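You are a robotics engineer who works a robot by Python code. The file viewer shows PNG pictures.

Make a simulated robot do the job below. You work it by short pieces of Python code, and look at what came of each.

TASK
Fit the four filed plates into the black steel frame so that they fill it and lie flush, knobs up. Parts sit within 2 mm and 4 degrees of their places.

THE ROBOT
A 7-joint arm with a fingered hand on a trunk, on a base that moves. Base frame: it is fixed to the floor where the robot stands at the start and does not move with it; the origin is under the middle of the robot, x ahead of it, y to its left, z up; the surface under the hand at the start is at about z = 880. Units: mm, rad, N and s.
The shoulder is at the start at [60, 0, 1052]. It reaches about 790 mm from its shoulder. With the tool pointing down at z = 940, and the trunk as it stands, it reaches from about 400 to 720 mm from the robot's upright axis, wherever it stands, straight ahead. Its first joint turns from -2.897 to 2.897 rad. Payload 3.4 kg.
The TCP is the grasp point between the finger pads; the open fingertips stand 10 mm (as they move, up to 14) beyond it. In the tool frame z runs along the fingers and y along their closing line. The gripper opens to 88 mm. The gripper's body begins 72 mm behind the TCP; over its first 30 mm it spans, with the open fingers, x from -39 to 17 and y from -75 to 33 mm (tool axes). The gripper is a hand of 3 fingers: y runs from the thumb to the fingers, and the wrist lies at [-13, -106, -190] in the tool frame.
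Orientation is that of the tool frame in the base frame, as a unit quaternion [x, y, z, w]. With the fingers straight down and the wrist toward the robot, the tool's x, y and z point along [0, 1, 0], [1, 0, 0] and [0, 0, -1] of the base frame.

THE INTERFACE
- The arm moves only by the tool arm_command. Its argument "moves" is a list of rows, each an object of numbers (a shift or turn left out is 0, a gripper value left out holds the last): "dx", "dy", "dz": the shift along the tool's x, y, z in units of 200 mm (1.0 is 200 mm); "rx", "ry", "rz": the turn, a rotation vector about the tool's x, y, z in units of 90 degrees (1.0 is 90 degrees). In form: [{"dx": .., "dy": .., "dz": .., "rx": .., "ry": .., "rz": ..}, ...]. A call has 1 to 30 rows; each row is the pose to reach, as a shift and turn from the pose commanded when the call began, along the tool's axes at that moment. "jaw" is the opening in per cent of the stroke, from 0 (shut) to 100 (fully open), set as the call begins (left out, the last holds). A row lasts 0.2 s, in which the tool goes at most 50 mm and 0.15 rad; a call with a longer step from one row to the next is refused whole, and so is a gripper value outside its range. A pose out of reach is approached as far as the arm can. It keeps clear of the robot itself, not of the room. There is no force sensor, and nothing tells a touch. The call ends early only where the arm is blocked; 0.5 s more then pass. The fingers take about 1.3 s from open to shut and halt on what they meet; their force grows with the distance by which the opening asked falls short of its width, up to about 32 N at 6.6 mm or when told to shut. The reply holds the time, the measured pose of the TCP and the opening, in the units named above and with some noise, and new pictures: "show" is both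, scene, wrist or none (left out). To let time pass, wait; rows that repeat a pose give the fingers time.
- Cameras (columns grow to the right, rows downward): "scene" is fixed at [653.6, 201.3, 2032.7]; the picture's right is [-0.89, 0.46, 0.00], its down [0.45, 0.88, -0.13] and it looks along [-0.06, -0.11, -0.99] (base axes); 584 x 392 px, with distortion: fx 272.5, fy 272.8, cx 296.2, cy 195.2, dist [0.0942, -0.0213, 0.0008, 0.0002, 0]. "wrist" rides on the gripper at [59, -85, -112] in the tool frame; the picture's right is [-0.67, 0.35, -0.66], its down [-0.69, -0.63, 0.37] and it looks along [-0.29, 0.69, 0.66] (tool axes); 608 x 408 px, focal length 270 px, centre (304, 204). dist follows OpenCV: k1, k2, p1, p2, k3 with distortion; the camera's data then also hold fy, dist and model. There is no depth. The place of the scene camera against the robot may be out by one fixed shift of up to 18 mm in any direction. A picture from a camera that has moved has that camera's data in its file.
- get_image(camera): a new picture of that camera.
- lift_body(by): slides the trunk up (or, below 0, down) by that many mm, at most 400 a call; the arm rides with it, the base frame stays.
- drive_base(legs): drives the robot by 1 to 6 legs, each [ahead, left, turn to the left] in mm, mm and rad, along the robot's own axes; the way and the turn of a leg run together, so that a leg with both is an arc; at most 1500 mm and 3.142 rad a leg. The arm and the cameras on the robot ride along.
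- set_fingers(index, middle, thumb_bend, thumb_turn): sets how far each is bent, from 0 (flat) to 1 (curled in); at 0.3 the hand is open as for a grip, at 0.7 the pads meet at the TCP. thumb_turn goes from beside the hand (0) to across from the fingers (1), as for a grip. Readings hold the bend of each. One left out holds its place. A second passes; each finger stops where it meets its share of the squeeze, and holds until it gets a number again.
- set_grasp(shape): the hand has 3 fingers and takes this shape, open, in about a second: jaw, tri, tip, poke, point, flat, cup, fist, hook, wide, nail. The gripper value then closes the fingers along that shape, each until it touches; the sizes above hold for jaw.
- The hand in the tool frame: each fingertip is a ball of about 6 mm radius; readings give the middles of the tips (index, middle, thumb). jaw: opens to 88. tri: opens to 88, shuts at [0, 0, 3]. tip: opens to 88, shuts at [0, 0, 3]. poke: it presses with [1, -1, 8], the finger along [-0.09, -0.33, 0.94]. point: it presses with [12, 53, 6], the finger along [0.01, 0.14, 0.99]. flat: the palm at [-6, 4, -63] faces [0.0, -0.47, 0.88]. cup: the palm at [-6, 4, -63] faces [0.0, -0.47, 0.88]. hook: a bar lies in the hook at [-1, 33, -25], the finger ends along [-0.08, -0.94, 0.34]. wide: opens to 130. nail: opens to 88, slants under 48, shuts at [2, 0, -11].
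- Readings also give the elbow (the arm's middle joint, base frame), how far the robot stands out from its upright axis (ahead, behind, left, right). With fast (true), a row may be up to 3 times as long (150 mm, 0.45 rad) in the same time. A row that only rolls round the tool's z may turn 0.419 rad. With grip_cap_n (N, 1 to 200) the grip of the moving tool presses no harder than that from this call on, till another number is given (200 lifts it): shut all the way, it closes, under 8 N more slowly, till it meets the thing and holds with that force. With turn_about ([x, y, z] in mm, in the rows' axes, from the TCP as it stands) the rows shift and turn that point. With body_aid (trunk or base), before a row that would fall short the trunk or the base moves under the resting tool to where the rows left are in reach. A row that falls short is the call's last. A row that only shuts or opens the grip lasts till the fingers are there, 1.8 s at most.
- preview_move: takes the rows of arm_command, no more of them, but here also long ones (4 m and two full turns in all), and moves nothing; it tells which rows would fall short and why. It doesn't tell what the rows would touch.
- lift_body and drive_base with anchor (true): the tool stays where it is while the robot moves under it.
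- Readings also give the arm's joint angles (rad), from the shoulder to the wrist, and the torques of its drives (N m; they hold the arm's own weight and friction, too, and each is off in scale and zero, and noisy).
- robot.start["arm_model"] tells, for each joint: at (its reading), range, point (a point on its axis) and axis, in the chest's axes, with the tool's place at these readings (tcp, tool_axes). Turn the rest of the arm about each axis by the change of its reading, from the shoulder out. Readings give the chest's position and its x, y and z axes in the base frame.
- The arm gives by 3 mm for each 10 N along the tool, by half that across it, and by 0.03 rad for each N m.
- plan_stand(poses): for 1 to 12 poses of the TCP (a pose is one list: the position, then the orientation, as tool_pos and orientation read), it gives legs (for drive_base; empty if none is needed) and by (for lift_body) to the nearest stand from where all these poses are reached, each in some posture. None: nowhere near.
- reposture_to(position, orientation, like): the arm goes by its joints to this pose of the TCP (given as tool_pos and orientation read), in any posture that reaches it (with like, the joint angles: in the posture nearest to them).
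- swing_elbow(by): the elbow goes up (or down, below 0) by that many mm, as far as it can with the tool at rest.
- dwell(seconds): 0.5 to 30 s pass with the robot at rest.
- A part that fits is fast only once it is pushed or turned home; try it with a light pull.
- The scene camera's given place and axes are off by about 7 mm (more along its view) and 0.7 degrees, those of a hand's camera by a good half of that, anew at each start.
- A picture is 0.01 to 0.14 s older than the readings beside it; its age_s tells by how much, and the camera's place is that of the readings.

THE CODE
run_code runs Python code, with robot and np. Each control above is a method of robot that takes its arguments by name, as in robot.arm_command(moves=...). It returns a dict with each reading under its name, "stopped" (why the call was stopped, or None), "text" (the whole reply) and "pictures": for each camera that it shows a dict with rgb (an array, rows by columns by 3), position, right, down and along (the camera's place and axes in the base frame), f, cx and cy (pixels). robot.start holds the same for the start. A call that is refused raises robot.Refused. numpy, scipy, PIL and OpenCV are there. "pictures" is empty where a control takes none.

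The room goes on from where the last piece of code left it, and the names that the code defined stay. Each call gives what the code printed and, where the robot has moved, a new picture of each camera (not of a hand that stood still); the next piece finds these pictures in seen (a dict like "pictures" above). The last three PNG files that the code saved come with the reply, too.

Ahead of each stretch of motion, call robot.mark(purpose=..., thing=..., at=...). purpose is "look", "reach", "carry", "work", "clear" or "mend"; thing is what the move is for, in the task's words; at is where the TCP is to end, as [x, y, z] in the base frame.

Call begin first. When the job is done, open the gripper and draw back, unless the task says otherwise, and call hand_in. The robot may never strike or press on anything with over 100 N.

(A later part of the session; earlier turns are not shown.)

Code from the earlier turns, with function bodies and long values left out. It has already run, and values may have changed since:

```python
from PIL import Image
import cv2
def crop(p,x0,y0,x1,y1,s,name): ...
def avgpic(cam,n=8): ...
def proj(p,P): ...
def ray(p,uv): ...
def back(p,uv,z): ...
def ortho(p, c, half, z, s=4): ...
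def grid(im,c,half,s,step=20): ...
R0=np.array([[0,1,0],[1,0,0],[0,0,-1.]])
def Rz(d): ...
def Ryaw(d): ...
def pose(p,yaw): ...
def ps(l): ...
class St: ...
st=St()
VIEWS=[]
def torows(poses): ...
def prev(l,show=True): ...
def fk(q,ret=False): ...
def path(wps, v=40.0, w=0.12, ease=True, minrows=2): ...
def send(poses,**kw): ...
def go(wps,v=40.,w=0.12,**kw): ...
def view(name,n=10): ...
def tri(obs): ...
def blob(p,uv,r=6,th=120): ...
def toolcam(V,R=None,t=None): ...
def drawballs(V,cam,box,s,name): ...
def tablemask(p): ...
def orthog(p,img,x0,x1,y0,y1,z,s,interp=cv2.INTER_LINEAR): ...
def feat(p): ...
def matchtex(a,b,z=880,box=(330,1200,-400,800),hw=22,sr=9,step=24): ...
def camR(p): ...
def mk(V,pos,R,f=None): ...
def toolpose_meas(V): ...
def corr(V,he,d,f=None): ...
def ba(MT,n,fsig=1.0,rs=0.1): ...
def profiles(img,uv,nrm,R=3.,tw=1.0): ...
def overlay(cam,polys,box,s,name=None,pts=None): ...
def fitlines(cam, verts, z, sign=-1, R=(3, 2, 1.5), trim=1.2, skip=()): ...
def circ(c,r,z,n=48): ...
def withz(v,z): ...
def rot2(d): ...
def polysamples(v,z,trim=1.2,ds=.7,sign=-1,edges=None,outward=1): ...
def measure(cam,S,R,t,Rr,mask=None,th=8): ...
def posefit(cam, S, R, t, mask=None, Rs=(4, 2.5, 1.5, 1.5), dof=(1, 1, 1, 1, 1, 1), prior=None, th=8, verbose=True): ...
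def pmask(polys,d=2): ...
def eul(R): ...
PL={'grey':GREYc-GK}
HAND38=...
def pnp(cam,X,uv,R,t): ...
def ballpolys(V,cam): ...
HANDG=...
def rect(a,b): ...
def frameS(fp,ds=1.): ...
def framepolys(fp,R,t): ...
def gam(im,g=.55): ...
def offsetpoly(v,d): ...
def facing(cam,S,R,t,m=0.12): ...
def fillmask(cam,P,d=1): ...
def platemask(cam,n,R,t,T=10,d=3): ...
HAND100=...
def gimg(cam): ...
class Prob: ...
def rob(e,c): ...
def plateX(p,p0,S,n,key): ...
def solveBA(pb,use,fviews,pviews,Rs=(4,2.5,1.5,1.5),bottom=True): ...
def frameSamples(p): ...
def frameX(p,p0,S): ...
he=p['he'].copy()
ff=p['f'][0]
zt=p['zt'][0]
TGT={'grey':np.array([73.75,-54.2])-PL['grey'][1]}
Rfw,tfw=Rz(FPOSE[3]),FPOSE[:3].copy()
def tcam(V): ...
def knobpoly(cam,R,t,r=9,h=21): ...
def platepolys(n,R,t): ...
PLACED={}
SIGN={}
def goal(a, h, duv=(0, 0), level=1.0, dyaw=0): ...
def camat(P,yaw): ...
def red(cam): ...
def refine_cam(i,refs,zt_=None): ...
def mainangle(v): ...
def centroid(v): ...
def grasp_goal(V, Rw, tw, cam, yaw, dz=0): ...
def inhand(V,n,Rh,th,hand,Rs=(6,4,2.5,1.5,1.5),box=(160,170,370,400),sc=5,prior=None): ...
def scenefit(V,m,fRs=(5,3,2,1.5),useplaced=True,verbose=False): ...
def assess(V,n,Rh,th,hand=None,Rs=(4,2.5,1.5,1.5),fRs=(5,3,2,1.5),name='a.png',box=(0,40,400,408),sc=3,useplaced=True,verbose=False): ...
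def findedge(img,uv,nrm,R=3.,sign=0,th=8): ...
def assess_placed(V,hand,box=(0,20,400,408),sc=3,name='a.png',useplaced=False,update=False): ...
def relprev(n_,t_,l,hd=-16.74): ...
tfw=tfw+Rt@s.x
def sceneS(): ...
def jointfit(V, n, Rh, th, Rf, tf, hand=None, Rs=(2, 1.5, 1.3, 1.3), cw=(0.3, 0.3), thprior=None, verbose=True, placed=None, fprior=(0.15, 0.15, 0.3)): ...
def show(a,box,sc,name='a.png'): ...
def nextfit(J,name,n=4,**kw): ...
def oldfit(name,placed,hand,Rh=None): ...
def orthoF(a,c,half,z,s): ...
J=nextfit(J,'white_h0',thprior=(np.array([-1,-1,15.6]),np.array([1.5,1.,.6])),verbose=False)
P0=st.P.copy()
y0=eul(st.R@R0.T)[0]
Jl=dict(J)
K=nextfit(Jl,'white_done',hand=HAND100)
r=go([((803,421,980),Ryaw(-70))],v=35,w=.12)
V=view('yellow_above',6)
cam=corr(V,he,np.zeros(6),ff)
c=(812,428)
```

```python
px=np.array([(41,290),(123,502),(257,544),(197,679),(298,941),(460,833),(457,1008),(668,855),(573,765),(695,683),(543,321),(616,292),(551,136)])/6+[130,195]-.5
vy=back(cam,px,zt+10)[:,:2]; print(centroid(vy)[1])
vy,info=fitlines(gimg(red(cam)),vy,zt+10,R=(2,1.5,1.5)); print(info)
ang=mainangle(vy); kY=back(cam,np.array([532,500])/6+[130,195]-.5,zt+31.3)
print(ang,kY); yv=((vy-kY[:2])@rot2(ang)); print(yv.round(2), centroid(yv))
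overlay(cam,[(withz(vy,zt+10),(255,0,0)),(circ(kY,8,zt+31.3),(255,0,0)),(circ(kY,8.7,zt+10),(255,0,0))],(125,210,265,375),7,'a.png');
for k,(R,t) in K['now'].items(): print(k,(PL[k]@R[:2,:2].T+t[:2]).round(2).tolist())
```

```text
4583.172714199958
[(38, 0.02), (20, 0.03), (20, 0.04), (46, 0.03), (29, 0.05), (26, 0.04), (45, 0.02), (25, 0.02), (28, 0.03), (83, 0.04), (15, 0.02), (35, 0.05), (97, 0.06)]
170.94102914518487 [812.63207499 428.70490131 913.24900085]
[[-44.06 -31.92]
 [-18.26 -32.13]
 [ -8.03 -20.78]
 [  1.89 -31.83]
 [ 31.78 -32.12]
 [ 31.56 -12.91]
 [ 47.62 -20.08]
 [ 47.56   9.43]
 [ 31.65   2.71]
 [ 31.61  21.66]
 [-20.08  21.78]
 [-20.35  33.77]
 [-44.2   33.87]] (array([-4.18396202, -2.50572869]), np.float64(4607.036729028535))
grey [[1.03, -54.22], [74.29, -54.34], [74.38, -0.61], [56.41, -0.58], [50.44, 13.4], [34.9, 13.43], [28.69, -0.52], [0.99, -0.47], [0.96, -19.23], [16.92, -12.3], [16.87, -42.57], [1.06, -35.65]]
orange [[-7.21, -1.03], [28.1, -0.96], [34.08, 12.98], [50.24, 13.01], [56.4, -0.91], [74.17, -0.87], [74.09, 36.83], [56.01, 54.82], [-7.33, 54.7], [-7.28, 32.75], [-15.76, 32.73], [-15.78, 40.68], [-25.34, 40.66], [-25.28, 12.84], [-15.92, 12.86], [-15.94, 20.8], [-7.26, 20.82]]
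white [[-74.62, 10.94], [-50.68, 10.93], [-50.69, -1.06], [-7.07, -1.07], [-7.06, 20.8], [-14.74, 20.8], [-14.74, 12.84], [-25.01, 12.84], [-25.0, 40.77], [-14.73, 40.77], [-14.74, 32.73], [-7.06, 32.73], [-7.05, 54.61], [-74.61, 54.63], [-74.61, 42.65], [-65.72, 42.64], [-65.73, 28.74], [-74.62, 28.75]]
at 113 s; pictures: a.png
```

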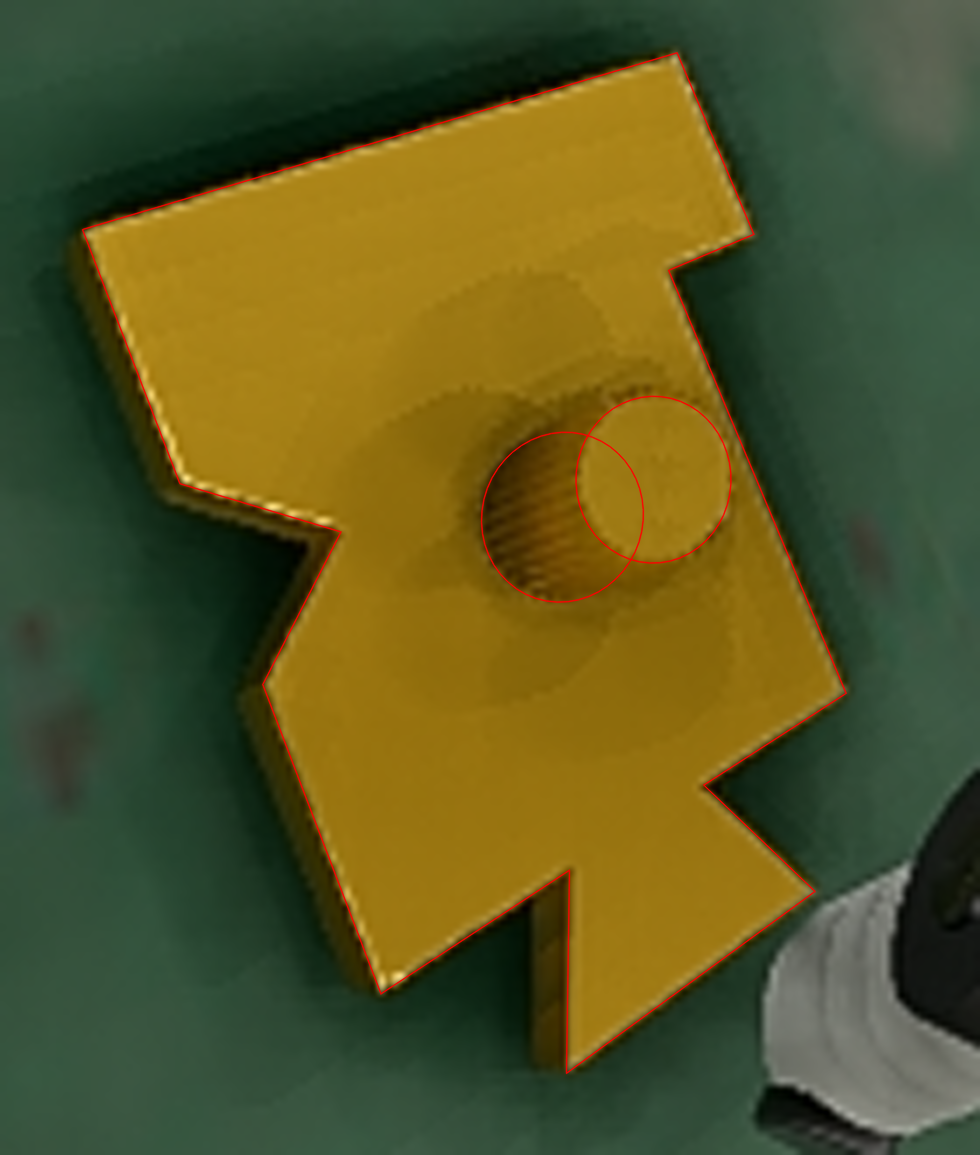

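```python
PL['yellow']=np.array([[-44.13,-32.0],[-18.15,-32.0],[-8.03,-20.78],[2.04,-32.0],[31.65,-32.0],[31.65,-12.95],[47.59,-20.07],[47.59,9.44],[31.65,2.71],[31.65,21.72],[-20.2,21.72],[-20.2,33.82],[-44.13,33.82]])
TGT['yellow']=np.array([-30.8,-22.8])
PLACED.update({'grey':(Rz(-.03),np.r_[TGT['grey']+[.62,-.22],0]),'orange':(Rz(.18),np.r_[TGT['orange']+[-.3,-.45],0]),'white':(Rz(0),np.r_[TGT['white']+[.2,-.5],0])})
Ry,ty=Rz(ang),np.r_[kY[:2],zt+10]
P,Rt=toolpose_meas(V); off=st.P-P
KT=np.array([-0.1,0.0,14.6])
g=grasp_goal(V,Ry,ty,cam,-70,.8); g=(g[0]+off*.5,g[1]); print(g[0],off)
r=go([(g[0]+[0,0,28],g[1]),g],v=17,jaw=38)
V=view('yellow_low',4)
P,Rt=toolpose_meas(V)
Rh,th=inhand(V,'yellow',Rt.T@Ry,Rt.T@(ty-P),HAND38,prior=[5,5,5,.1,.1,2])
```

```text
[812.45366424 429.64795707 907.11895167] [-0.54476002  1.81770749 -0.46009835]
t 114.7 stopped None cmd [812.5 429.6 907.1] meas-cmd [0.1 1.7 1.3] rot [-0.25  0.07  0.04] w 34.1
  q [-1.028, 0.901, -1.073, 1.611, 0.239, 0.728, 1.052] tq [-0.89, -7.8, -7.12, -4.59, -0.21, -0.29, 0.08] chest [263.2, 551.2, 1051.2]
  n 298 med 0.082 sd [0.04 0.06 0.08 0.07 0.09 0.06] edges {0: (30, -0.0), 1: (19, -0.01), 2: (19, -0.32), 3: (37, -0.04), 4: (23, 0.06), 5: (21, 0.28), 6: (35, 0.01), 9: (6, -0.01), 11: (20, -0.01), 12: (88, 0.02)}
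in hand [-0.62  0.69 16.49] [-1.1912e+02  6.0000e-02 -1.9000e-01] [[4.7, 22.3, 2.4], [-9.0, 23.4, 2.5], [0.2, -24.3, 1.6]]
at 115 s; pictures: scene, wrist, a.png
```

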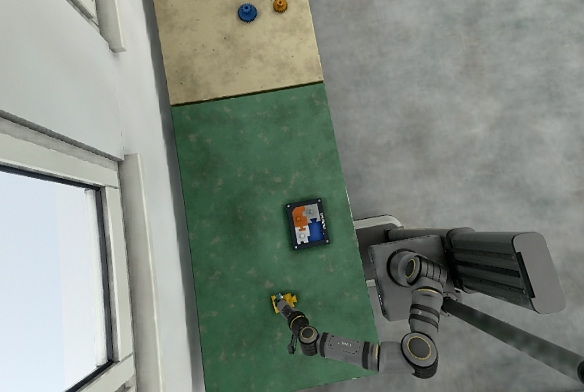

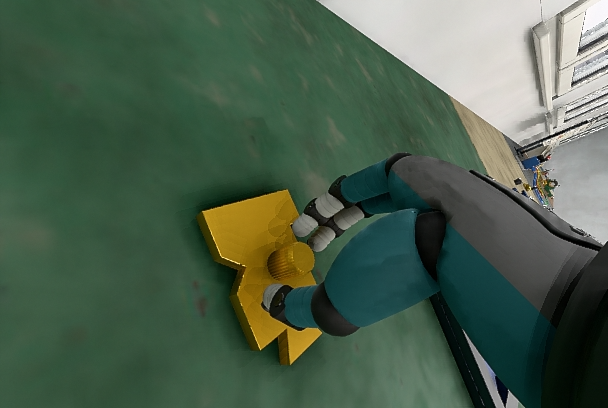

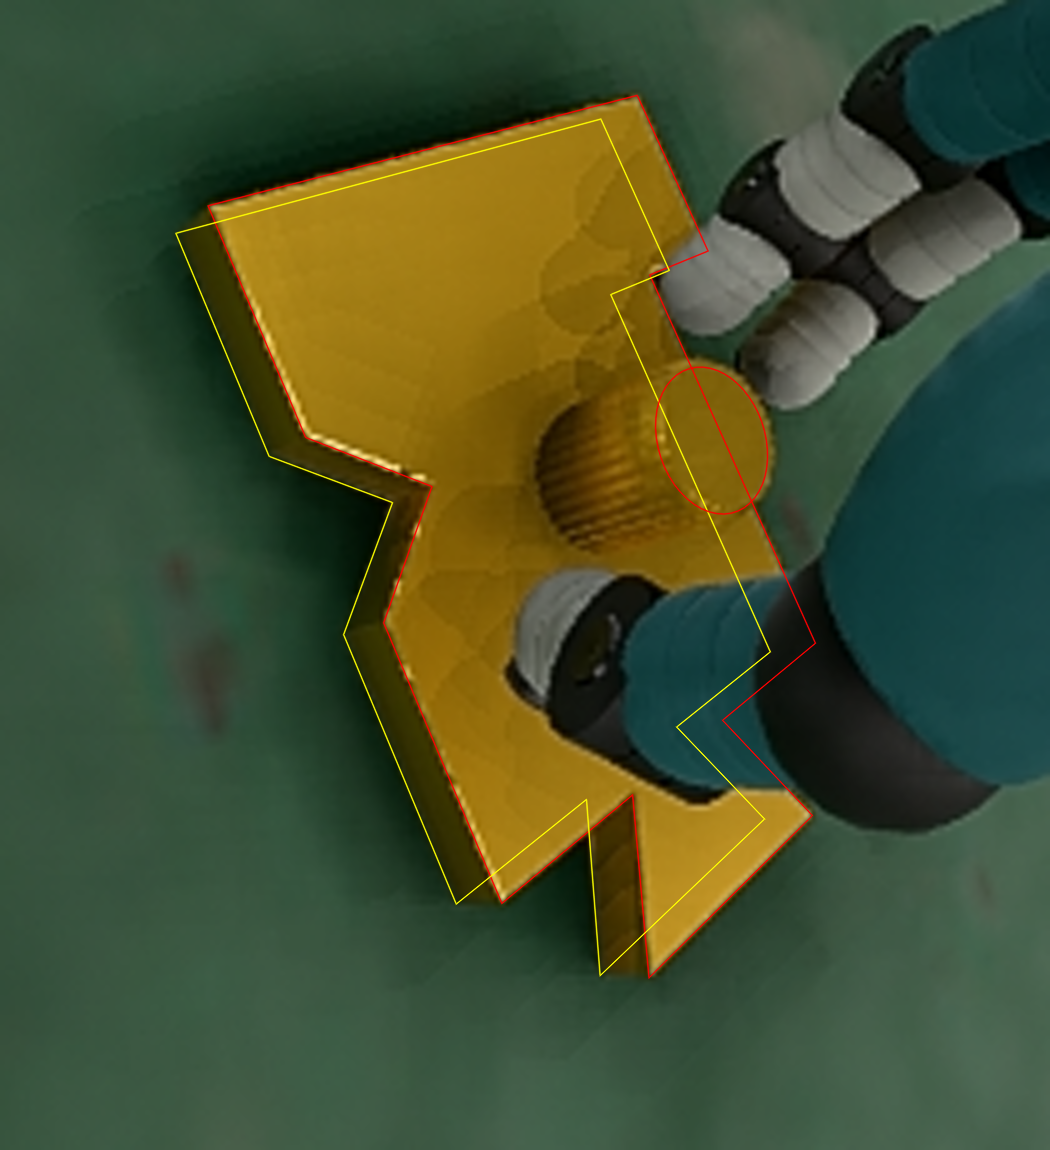

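```python
d=th-KT; print(d)
r=go([(st.P+st.R@d,st.R)],v=5)
r=send([(st.P,st.R)],jaw=0,grip_cap_n=7)
V=view('yellow_grip',4); P,Rt=toolpose_meas(V)
Rh,th=inhand(V,'yellow',Rt.T@Ry,KT.copy(),HANDG,prior=[5,5,5,.1,.1,3])
```

```text
[-0.5175418   0.69374278  1.89380236]
t 115.4 stopped None cmd [812.2 428.8 905.2] meas-cmd [ 1.3 -0.2  2.1] rot [-0.23 -0.04  0.04] w 34.1
  q [-1.023, 0.902, -1.072, 1.611, 0.241, 0.723, 1.051] tq [-0.03, -7.23, -6.49, -5.22, -0.13, -0.3, 0.02] chest [263.2, 551.2, 1051.2]
t 117.1 stopped None cmd [812.2 428.8 905.2] meas-cmd [ 1.  -0.2  1.6] rot [-0.11 -0.02  0.04] w 13.0
  q [-1.023, 0.902, -1.07, 1.613, 0.241, 0.721, 1.051] tq [-0.21, -7.58, -7.04, -4.73, -0.21, -0.29, 0.12] chest [263.2, 551.3, 1051.2]
  n 309 med 0.065 sd [0.04 0.05 0.07 0.07 0.08 0.06] edges {0: (30, -0.03), 1: (19, 0.1), 2: (14, -0.32), 3: (37, -0.04), 4: (24, 0.01), 5: (18, 0.29), 6: (39, -0.01), 7: (20, -0.01), 11: (20, 0.03), 12: (88, 0.02)}
in hand [ 0.06 -1.08 14.52] [-1.1929e+02  5.0000e-02 -1.7000e-01] [[5.3, 12.1, 3.0], [-8.7, 10.5, 3.9], [0.3, -12.6, 2.7]]
at 117 s; pictures: scene, wrist, a.png
```

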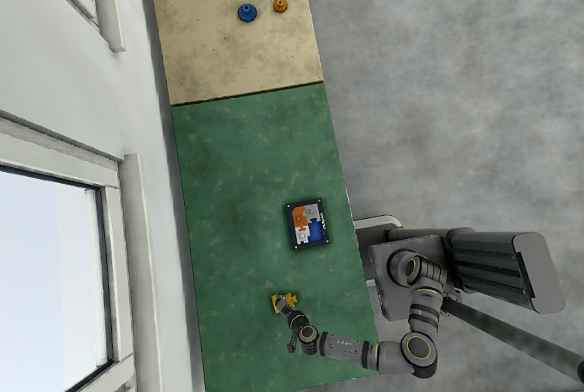

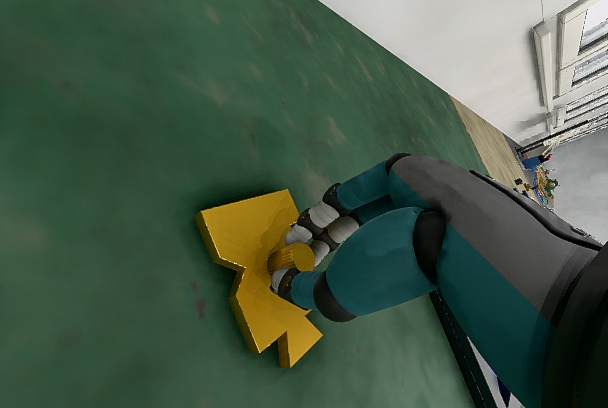

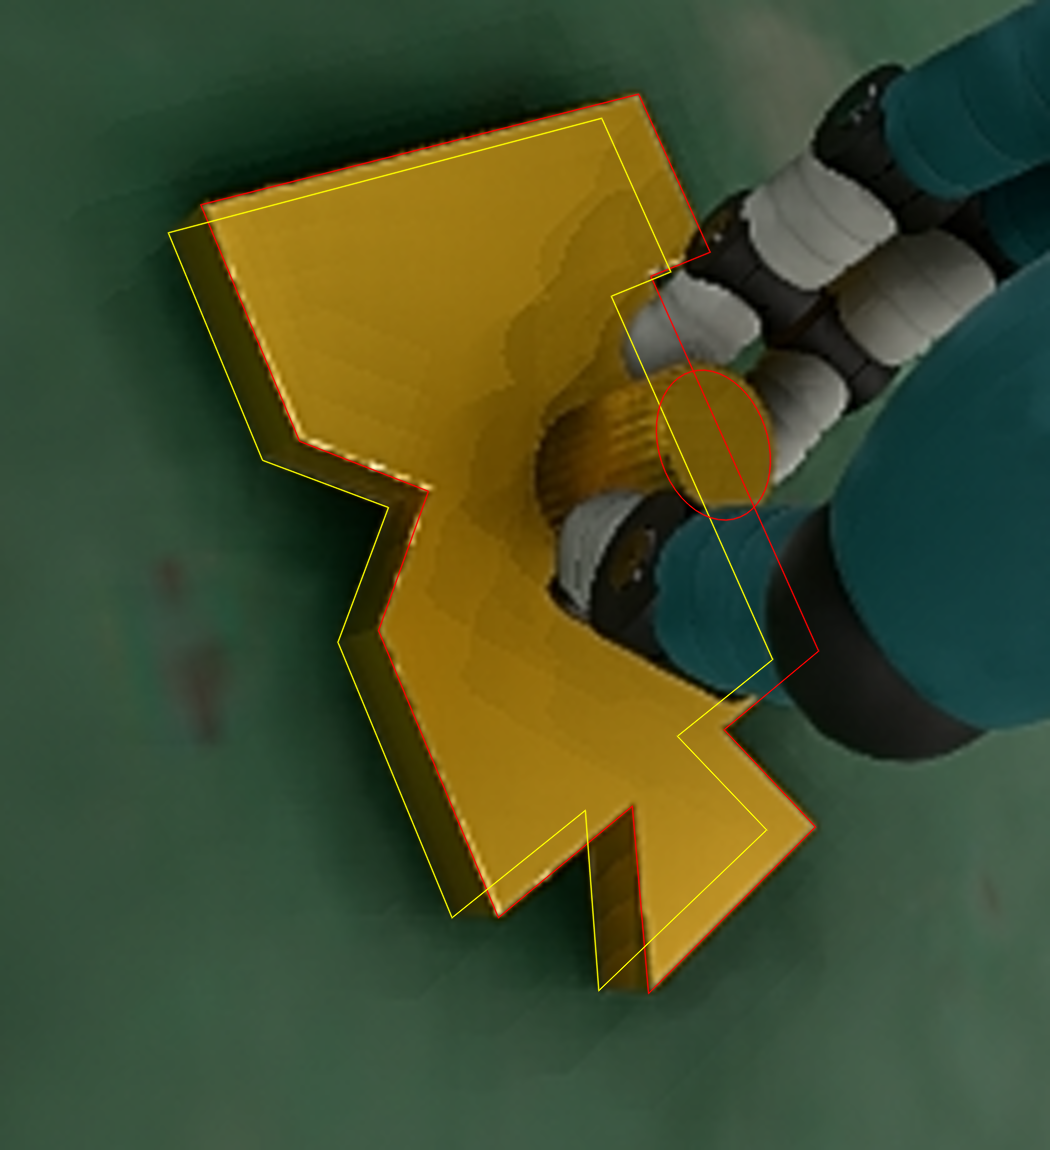

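```python
d=np.zeros(13); d[2]=.15; d[5]=-.12; PL['yellow']=offsetpoly(PL['yellow'],d)
yw=-106.74-eul(R0@Rh)[0]; kw=tfw+Rfw@np.r_[TGT['yellow'],0]; kw=kw-Ryaw(yw)@np.r_[th[:2],0]; print(yw,kw)
robot.mark(purpose='carry',thing='yellow plate',at=[float(round(kw[0])),float(round(kw[1])),917])
P0=st.P.copy()
lift=[(P0+[0,0,h],st.R) for h in (2,8,18,31)]
sv=(st.P,st.R); st.P,st.R=lift[-1]
rest=path([((800,420,956),Ryaw(-66)),((770,398,964),Ryaw(-54)),((kw[0]+10,kw[1]+12,964),Ryaw(yw-3)),((kw[0],kw[1],958),Ryaw(yw)),((kw[0],kw[1],942),Ryaw(yw))],v=26,w=.11)
st.P,st.R=sv
print(len(lift+rest)); pr=robot.preview_move(moves=torows(lift+rest)); print(pr['text'])
if 'every row' in pr['text']:
    r=send(lift+rest,grip_cap_n=10)
    V=view('yellow_hover',4)
    A=assess(V,'yellow',Rh,th+[0,0,.8],Rs=(6,4,2.5,1.5),fRs=(7,5,3,2),useplaced=False,verbose=True)
    J=jointfit(V,'yellow',A['Rh'],A['th'],A['Rf'],A['tf'],Rs=(3,2,1.5,1.3,1.3),cw=(0.05,.1)); show(J,(60,60,380,408),3)
```

```text
12.550000000000011 [578.29717968 238.48469375 901.94394193]
21
every row is in reach
fingertips at the last pose, as now bent (base frame): [[590.0, 246.0, 940.0], [592.0, 232.0, 940.0], [567.0, 235.0, 941.0]]
t 121.9 stopped None cmd [578.3 238.5 942. ] meas-cmd [ 1.9 -0.2  0.3] rot [ 0.04 -0.32 -0.21] w 9.6
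  q [0.061, 0.372, -0.873, 1.974, 1.089, 1.114, -2.005] tq [-0.3, -6.22, -2.53, -6.98, 0.57, 0.41, 0.06] chest [263.1, 550.2, 1051.6]
  n 314 med 0.079 sd [0.05 0.06 0.09 0.12 0.14 0.07] edges {0: (33, -0.02), 1: (18, 0.04), 2: (18, -0.15), 3: (39, 0.04), 4: (19, -0.11), 5: (21, -0.01), 6: (36, 0.01), 7: (22, 0.01), 8: (4, 0.32), 11: (16, -0.03), 12: (88, 0.0)}
  n 360 med 0.089 sd [0.05 0.1  0.16 0.08 0.09 0.04] edges {0: (99, 0.02), 1: (38, -0.09), 2: (52, 0.04), 3: (141, -0.02), 4: (28, 0.4), 7: (2, 0.86)}
frame shift vs readings [-1.48 -1.55 -0.67] [ 0.09 -0.04 -0.03]
  grey now [ 0.77 -0.02] 0.49 91
  orange now [-0.  -0.3] 0.36 97
  white now [-0.13 -0.18] 0.04 22
in hand [-1.2  -1.75 16.29] [-120.94   -4.73    0.82]
in frame [-31.32 -19.07  25.15] err [-0.52  3.73] yaw,tilt v,tilt u [-1.94 -4.68  1.1 ]
bottom z range 10.97 19.25 bottom err [0.3 3.9]
  yellow {0: (29, -0.0), 1: (16, 0.03), 2: (16, -0.14), 3: (34, 0.03), 4: (19, -0.13), 5: (19, -0.04), 6: (32, 0.01), 7: (19, 0.01), 8: (3, 0.32), 11: (14, -0.02), 12: (75, 0.02)}
  grey {0: (27, -0.01), 3: (12, 0.21), 4: (9, -0.72), 5: (3, -0.09), 9: (14, 0.19), 10: (7, -0.12), 11: (9, -0.12)}
  orange {1: (1, -1.17), 2: (17, 0.5), 3: (13, -0.49), 5: (32, -0.03), 6: (24, -0.17), 7: (8, -0.31)}
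  white {12: (7, -0.05), 13: (11, -0.04)}
  frame {0: (95, -0.01), 1: (35, -0.03), 2: (49, 0.06), 3: (138, 0.01), 4: (38, -0.17), 7: (8, -0.03)}
  {'fr': ([-0.05, 0.1, -0.02], [0.11, 0.1, 0.05]), 'fd': ([75.54, 55.08, 94.26, 74.71], [0.22, 0.17, 0.19, 0.16]), 'ht': ([-1.18, -1.78, 16.23], [0.11, 0.13, 0.21]), 'hr': ([-0.0, -0.0, -0.01], [0.19, 0.22, 0.1]), 'c': ([0.01], [0.06]), 'cp': ([0.07], [0.07])}
  grey [ 0.55 -0.14] 0.07 +- [0.19 0.17 0.17]
  orange [-0.34  0.16] 0.19 +- [0.2  0.24 0.23]
  white [ 0.08 -0.41] -0.0 +- [0.22 0.3  0.24]
in hand [-1.18 -1.78 16.23] [-120.94   -4.73    0.83]
in frame [-31.23 -18.64  24.58] err [-0.43  4.16] yaw,tilt v,tilt u [-1.99 -4.7   1.12]
bottom z range 10.37 18.69 bottom err [0.39 4.33]
at 122 s; pictures: scene, wrist, a.png
```

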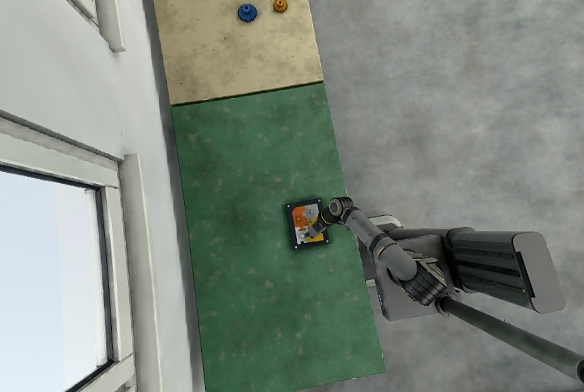

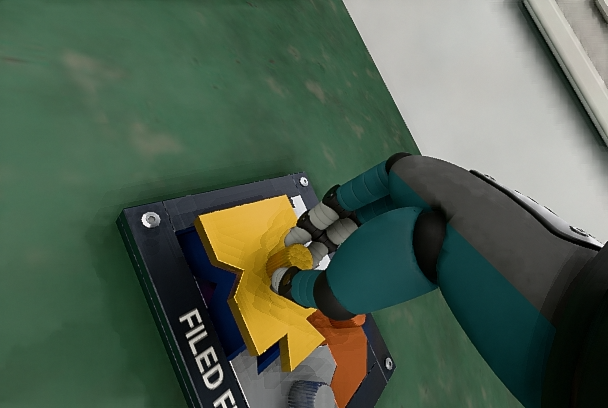

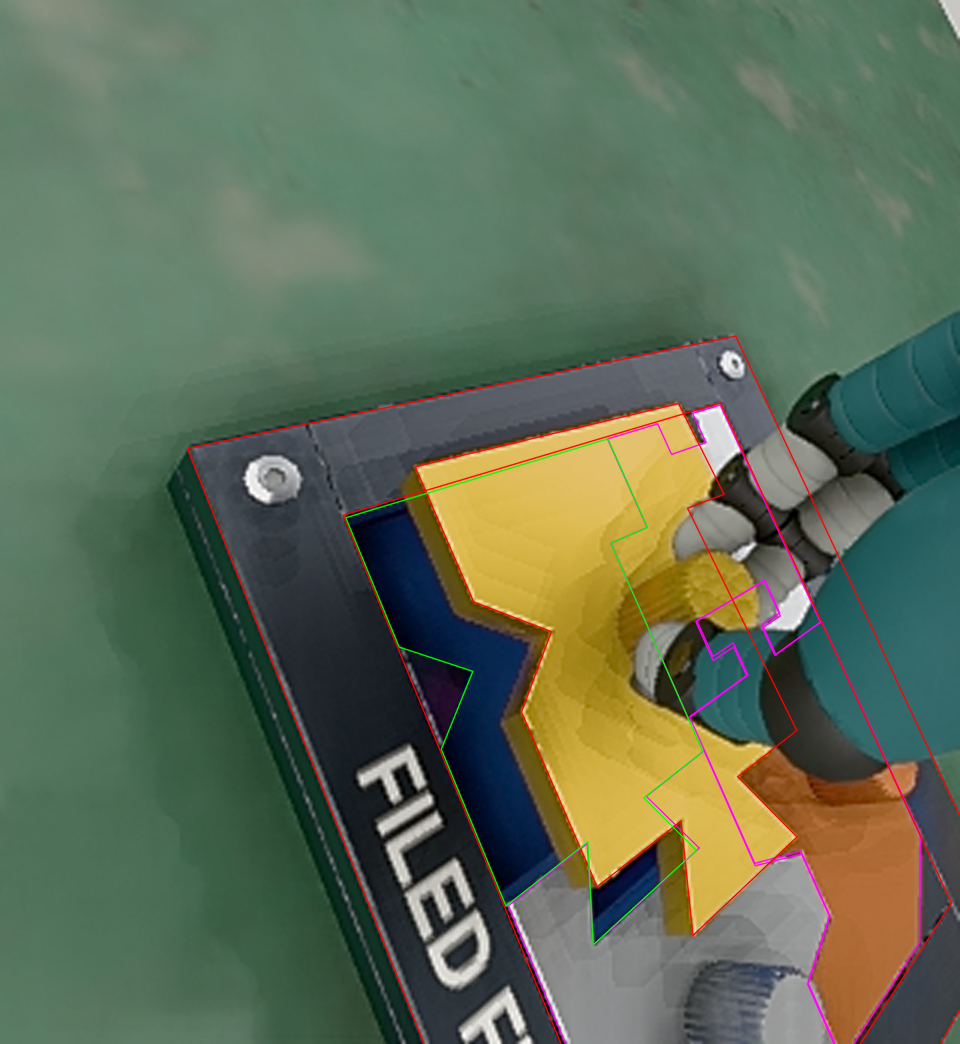

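```python
r=go([goal(J,14,level=1.08)],v=6,w=.035,grip_cap_n=14)
J=nextfit(J,'yellow_h14',cw=(0.03,.06),verbose=True); show(J,(120,150,380,408),4); print(r['fingertips'])
```

```text
t 123.2 stopped None cmd [574.  237.8 931.5] meas-cmd [-0.  -0.4  1.5] rot [-0.34 -0.17  0.09] w 9.9
  q [0.152, 0.471, -0.834, 1.906, 1.117, 1.243, -2.03] tq [0.15, -7.09, -2.86, -7.39, 0.51, 0.76, 0.09] chest [263.2, 550.1, 1051.6]
  yellow {0: (28, 0.01), 1: (16, -0.02), 2: (16, -0.13), 3: (34, 0.01), 4: (20, -0.02), 5: (17, -0.08), 6: (34, 0.01), 7: (18, -0.07), 8: (4, -0.16), 11: (11, 0.04), 12: (78, -0.0)}
  grey {0: (28, -0.0), 3: (9, 0.24), 4: (12, -0.84), 5: (16, 0.08), 6: (15, -0.16), 10: (13, -0.1)}
  orange {0: (11, 0.23), 1: (9, -1.07), 2: (14, 0.75), 3: (9, -0.25), 5: (30, -0.02), 6: (28, 0.0), 7: (11, -0.25)}
  white {13: (12, -0.01), 14: (4, -0.04), 16: (6, -0.21)}
  frame {0: (98, 0.0), 1: (30, -0.01), 2: (46, 0.06), 3: (128, -0.01), 4: (32, -0.21)}
  {'fr': ([-0.03, 0.09, -0.03], [0.11, 0.11, 0.06]), 'fd': ([75.6, 54.92, 94.33, 74.74], [0.5, 0.19, 0.19, 0.16]), 'ht': ([-1.9, -1.53, 15.93], [0.1, 0.12, 0.19]), 'hr': ([-0.01, -2.11, 1.55], [0.21, 0.23, 0.11]), 'c': ([0.01], [0.05]), 'cp': ([0.02], [0.06])}
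  grey [ 0.63 -0.13] 0.0 +- [0.21 0.16 0.2 ]
  orange [-0.27 -0.02] 0.21 +- [0.19 0.17 0.21]
  white [ 0.06 -0.33] -0.01 +- [0.22 0.3  0.24]
in hand [-1.9  -1.53 15.93] [-122.6    -6.52    1.95]
in frame [-29.9  -23.1   14.62] err [ 0.9 -0.3] yaw,tilt v,tilt u [-1.31 -1.85  0.66]
bottom z range 2.84 6.27 bottom err [ 1.22 -0.19]
[[5.0, 11.0, 3.7], [-10.6, 10.0, 2.8], [0.3, -12.0, 2.5]]
at 123 s; pictures: scene, wrist, a.png
```

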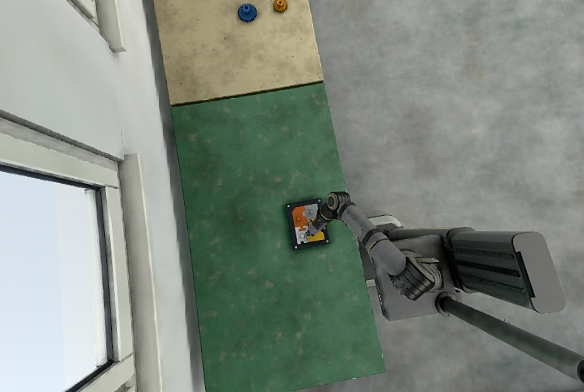

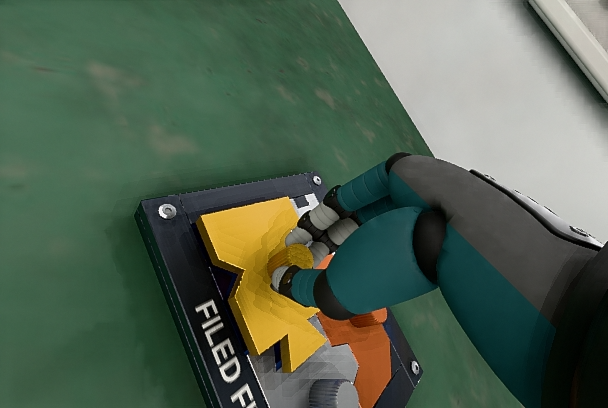

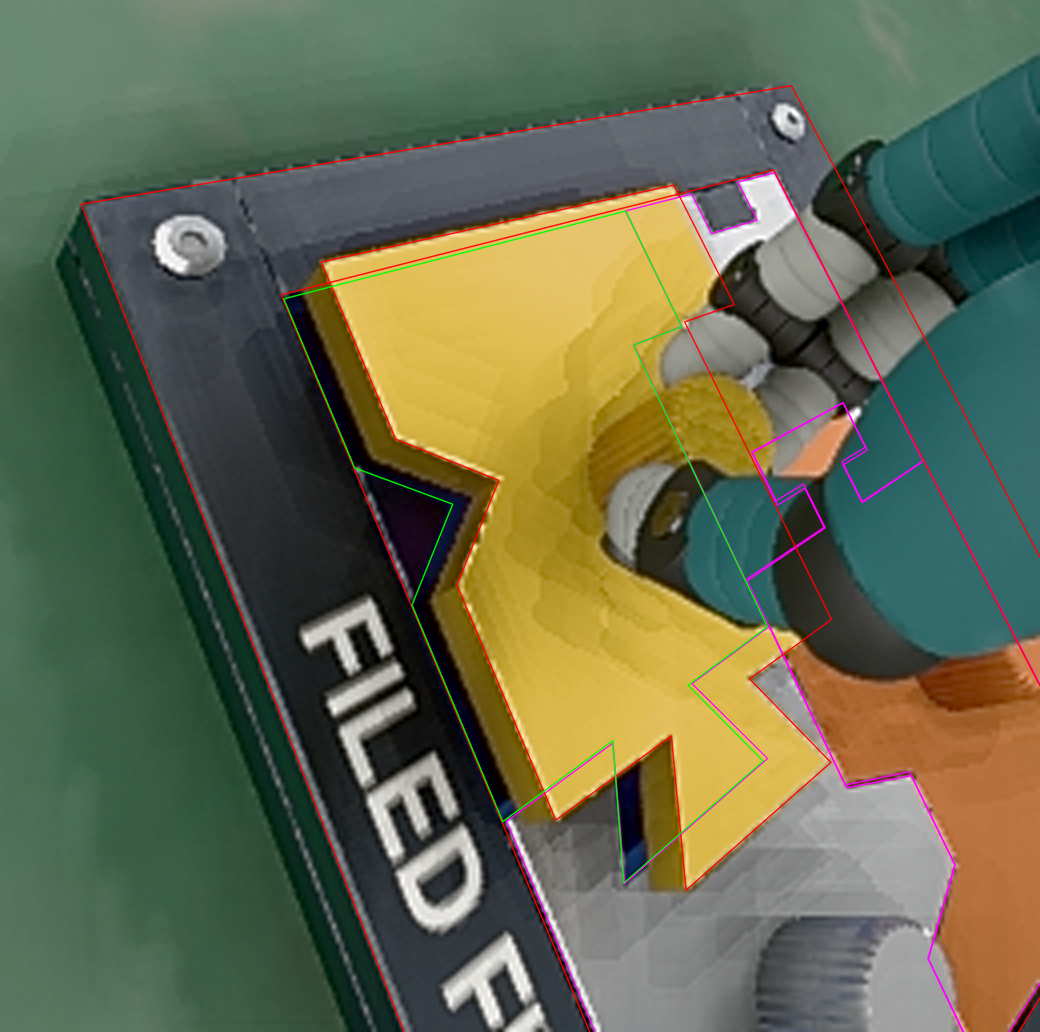

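```python
g=goal(J,11.8,duv=(0,.1),dyaw=.2,level=1.1)
r=send([((g[0]+st.P)/2+[0,0,.4],g[1]),g])
J=nextfit(J,'yellow_h12',cw=(0.03,.06),verbose=False); show(J,(120,150,380,408),4); print(r['fingertips'])
```

```text
t 124.0 stopped None cmd [574.7 238.  928.7] meas-cmd [ 0.9 -1.5  0.9] rot [-0.09 -0.01  0.17] w 9.9
  q [0.168, 0.531, -0.846, 1.861, 1.138, 1.325, -2.04] tq [-0.04, -7.5, -3.23, -7.1, 0.54, 0.82, 0.08] chest [263.1, 550.1, 1051.3]
  grey [0.61 0.03] 0.01 +- [0.21 0.16 0.21]
  orange [-0.21  0.02] 0.19 +- [0.19 0.16 0.21]
  white [ 0.18 -0.36] -0.03 +- [0.28 0.3  0.25]
in hand [-2.04 -1.58 16.01] [-122.61   -6.87    1.93]
in frame [-30.27 -23.38  11.75] err [ 0.53 -0.58] yaw,tilt v,tilt u [ 0.37  0.09 -0.2 ]
bottom z range 1.62 1.93 bottom err [ 0.51 -0.62]
[[4.0, 11.5, 2.4], [-10.6, 10.0, 2.8], [0.3, -12.0, 2.5]]
at 124 s; pictures: scene, wrist, a.png
```

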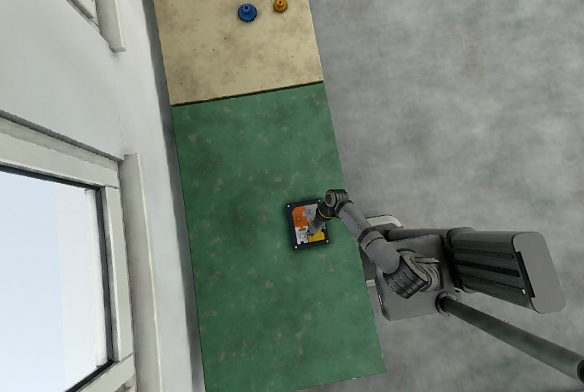

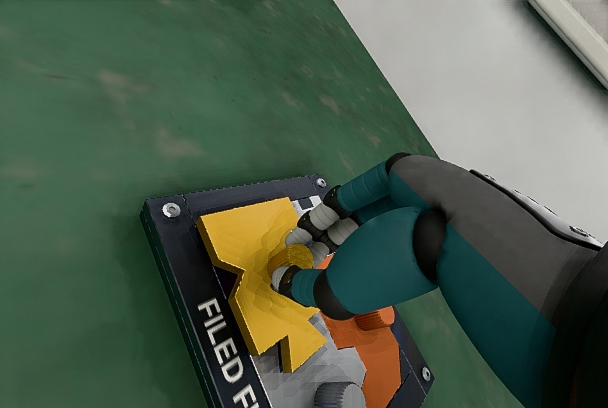

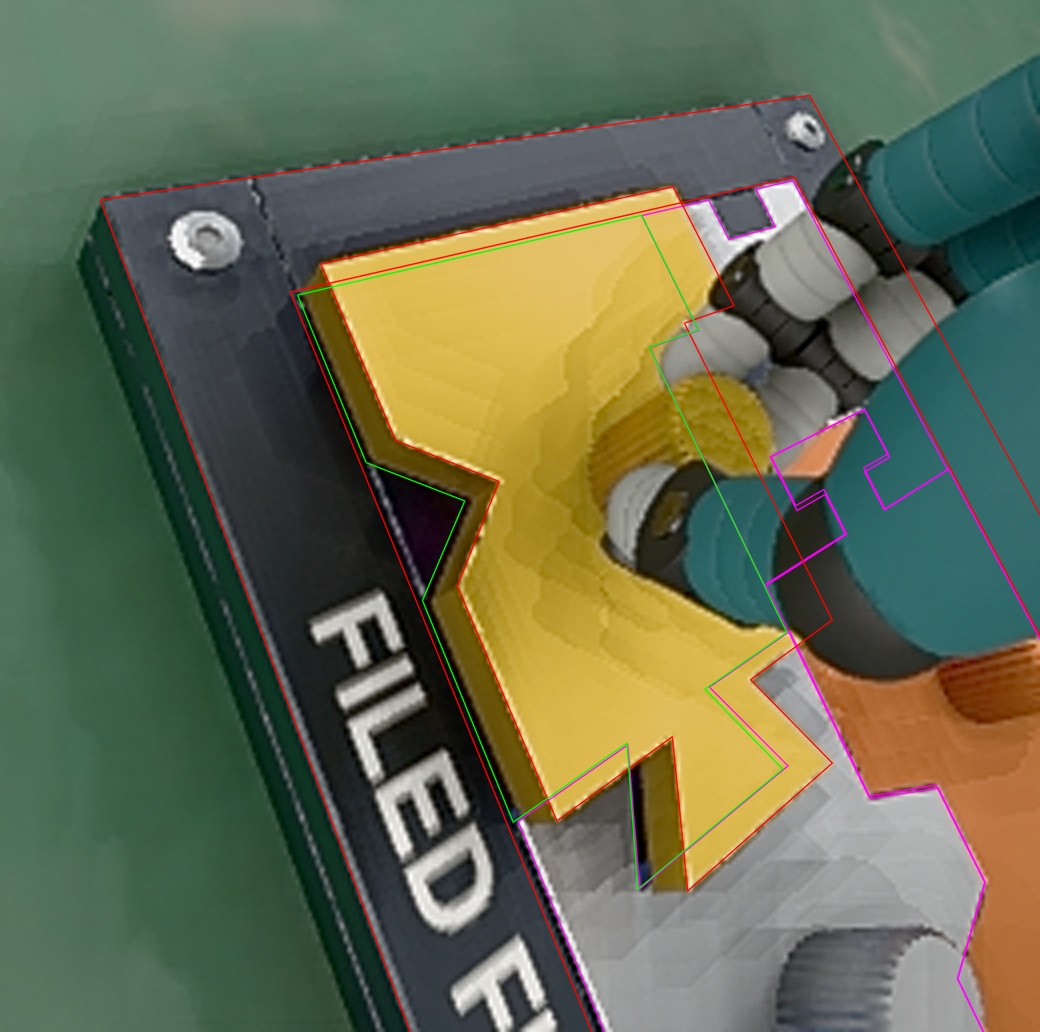

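```python
r=send([goal(J,h,duv=(0,.15),dyaw=.2,level=1) for h in (11.3,10.4,9.3)])
J=nextfit(J,'yellow_h9',cw=(0.03,.06),verbose=False); show(J,(120,150,380,408),4); print(r['fingertips'])
```

```text
t 125.3 stopped None cmd [575.5 238.3 926.3] meas-cmd [ 1.5 -0.2  2. ] rot [ 0.09  0.02 -0.15] w 9.9
  q [0.164, 0.531, -0.845, 1.868, 1.143, 1.314, -2.039] tq [-0.46, -7.94, -3.62, -6.26, 0.47, 0.66, 0.11] chest [263.1, 550.1, 1051.3]
  grey [ 0.52 -0.04] 0.0 +- [0.22 0.16 0.22]
  orange [-0.32 -0.  ] 0.17 +- [0.19 0.17 0.21]
  white [ 0.06 -0.37] -0.03 +- [0.21 0.31 0.25]
in hand [-1.31 -6.6  13.66] [-115.24    0.87   -1.47]
in frame [-29.02 -27.09  12.14] err [ 1.78 -4.29] yaw,tilt v,tilt u [ 7.06  8.04 -2.54]
bottom z range -4.82 9.83 bottom err [ 0.45 -4.9 ]
[[5.4, 11.4, 3.2], [-9.0, 9.4, 3.7], [-1.2, -12.1, 2.9]]
at 125 s; pictures: scene, wrist, a.png
```

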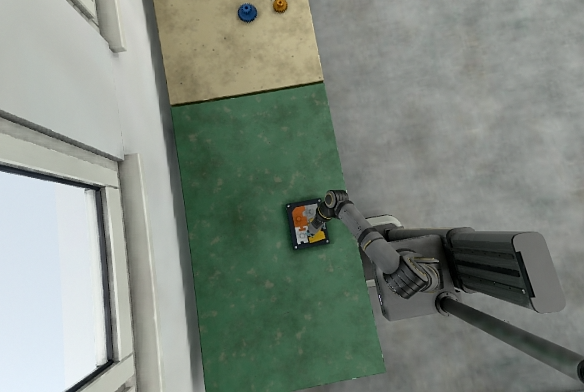

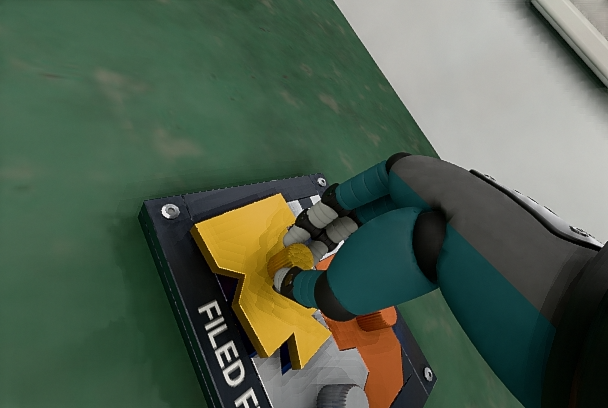

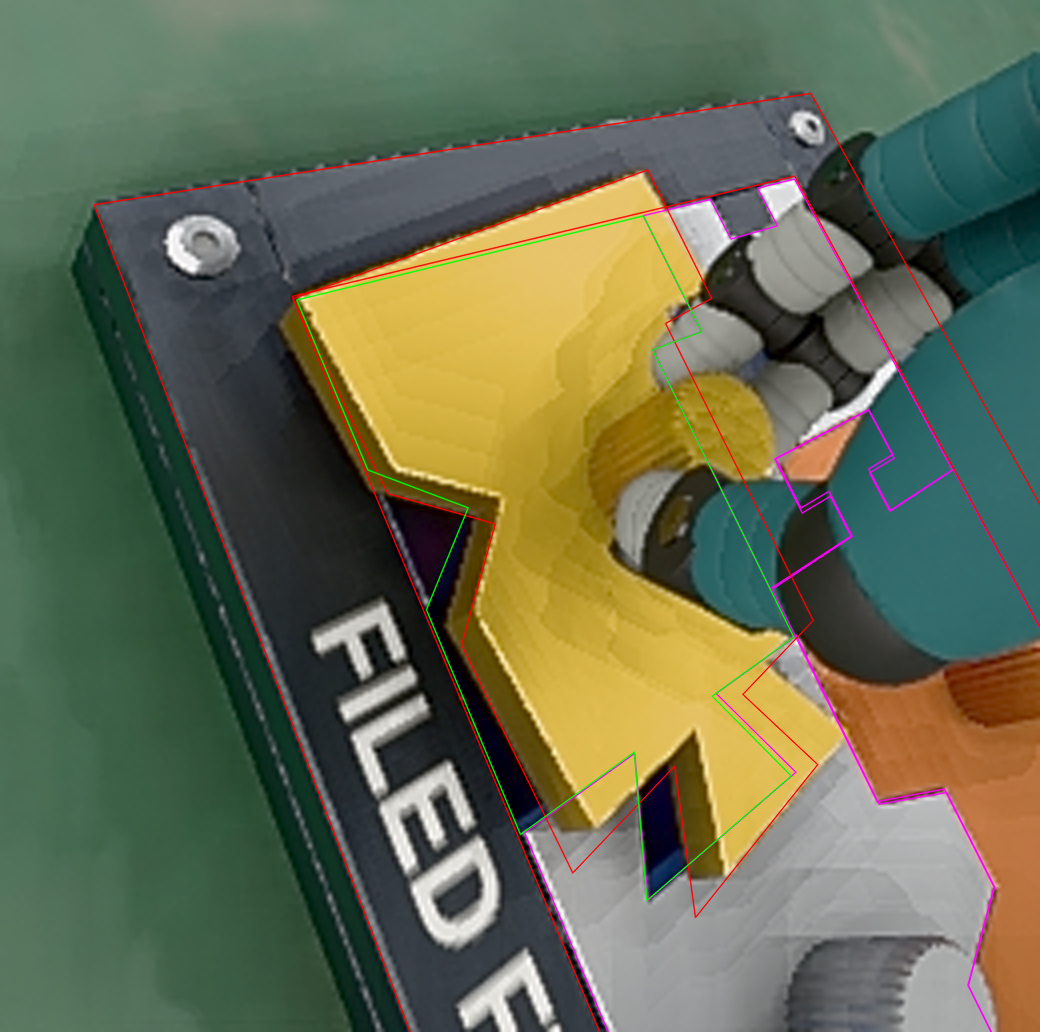

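```python
V=VIEWS[-1]; tc=tcam(V)
uv=np.array([(296,298),(398,470),(499,496),(478,612),(596,826),(695,729),(724,878),(840,744),(646,171)])/4+[120,150]-.5
Ra,ta=pnp(tc,withz(PL['yellow'][[0,1,2,3,4,5,6,7,12]],0),uv,A['Rh'],A['th'])
J=jointfit(V,'yellow',Ra,ta,J['Rf'],J['tf'],Rs=(3,2,1.5,1.3,1.3),cw=(.03,.06)); show(J,(120,150,380,408),4)
for v in VIEWS[-5:]: print(v['name'],v['rd']['fingertips'],v['rd']['bend'],v['rd']['width'],v['rd']['joint torques'])
Image.fromarray(np.hstack([cv2.resize(v['rgb'][180:330,255:370],None,fx=4,fy=4,interpolation=cv2.INTER_CUBIC) for v in VIEWS[-4:]])).save('b.png')
```

```text
yellow {0: (29, 0.04), 1: (15, 0.07), 2: (15, -0.17), 3: (34, 0.02), 4: (21, -0.17), 5: (19, -0.13), 6: (34, -0.01), 7: (19, 0.03), 11: (20, -0.0), 12: (74, 0.03)}
  grey {0: (26, -0.01), 3: (10, 0.18), 4: (11, -0.59), 5: (17, -0.01), 6: (10, -0.39), 9: (2, 0.28), 10: (12, -0.03), 11: (1, 0.0)}
  orange {0: (12, 0.21), 1: (8, -0.99), 2: (17, 0.53), 3: (6, -0.35), 5: (21, -0.03), 6: (28, 0.07), 7: (12, -0.2)}
  white {16: (5, -0.12), 17: (11, -0.03)}
  frame {0: (95, -0.0), 1: (22, -0.05), 2: (53, 0.05), 3: (126, -0.0), 4: (15, -0.11)}
  {'fr': ([-0.03, 0.08, 0.05], [0.11, 0.11, 0.06]), 'fd': ([75.6, 55.14, 94.29, 74.69], [0.5, 0.18, 0.19, 0.16]), 'ht': ([-1.93, -1.51, 15.93], [0.1, 0.12, 0.19]), 'hr': ([-0.39, -1.01, -0.21], [0.17, 0.23, 0.11]), 'c': ([0.02], [0.05]), 'cp': ([0.05], [0.06])}
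  grey [ 0.54 -0.06] 0.09 +- [0.2  0.16 0.17]
  orange [-0.31  0.07] 0.24 +- [0.19 0.17 0.22]
  white [ 0.04 -0.36] -0.03 +- [0.2  0.31 0.24]
in hand [-1.93 -1.51 15.93] [-115.82   -6.59    0.84]
in frame [-31.5  -22.51   9.95] err [-0.7   0.29] yaw,tilt v,tilt u [ 6.61  0.56 -0.28]
bottom z range -0.56 0.54 bottom err [-0.79  0.23]
yellow_grip [[5.3, 12.1, 3.0], [-8.7, 10.5, 3.9], [0.3, -12.6, 2.7]] [0.65, 0.66, 0.64, 1.0] 13.0 [-0.21, -7.58, -7.04, -4.73, -0.21, -0.29, 0.12]
yellow_hover [[5.0, 11.0, 3.7], [-8.5, 9.2, 4.0], [0.5, -12.8, 2.6]] [0.65, 0.66, 0.65, 1.0] 9.6 [-0.3, -6.22, -2.53, -6.98, 0.57, 0.41, 0.06]
yellow_h14 [[5.0, 11.0, 3.7], [-10.6, 10.0, 2.8], [0.3, -12.0, 2.5]] [0.65, 0.67, 0.65, 1.0] 9.9 [0.15, -7.09, -2.86, -7.39, 0.51, 0.76, 0.09]
yellow_h12 [[4.0, 11.5, 2.4], [-10.6, 10.0, 2.8], [0.3, -12.0, 2.5]] [0.65, 0.67, 0.65, 1.0] 9.9 [-0.04, -7.5, -3.23, -7.1, 0.54, 0.82, 0.08]
yellow_h9 [[5.4, 11.4, 3.2], [-9.0, 9.4, 3.7], [-1.2, -12.1, 2.9]] [0.66, 0.66, 0.65, 1.0] 9.9 [-0.46, -7.94, -3.62, -6.26, 0.47, 0.66, 0.11]
at 125 s; pictures: a.png, b.png
```

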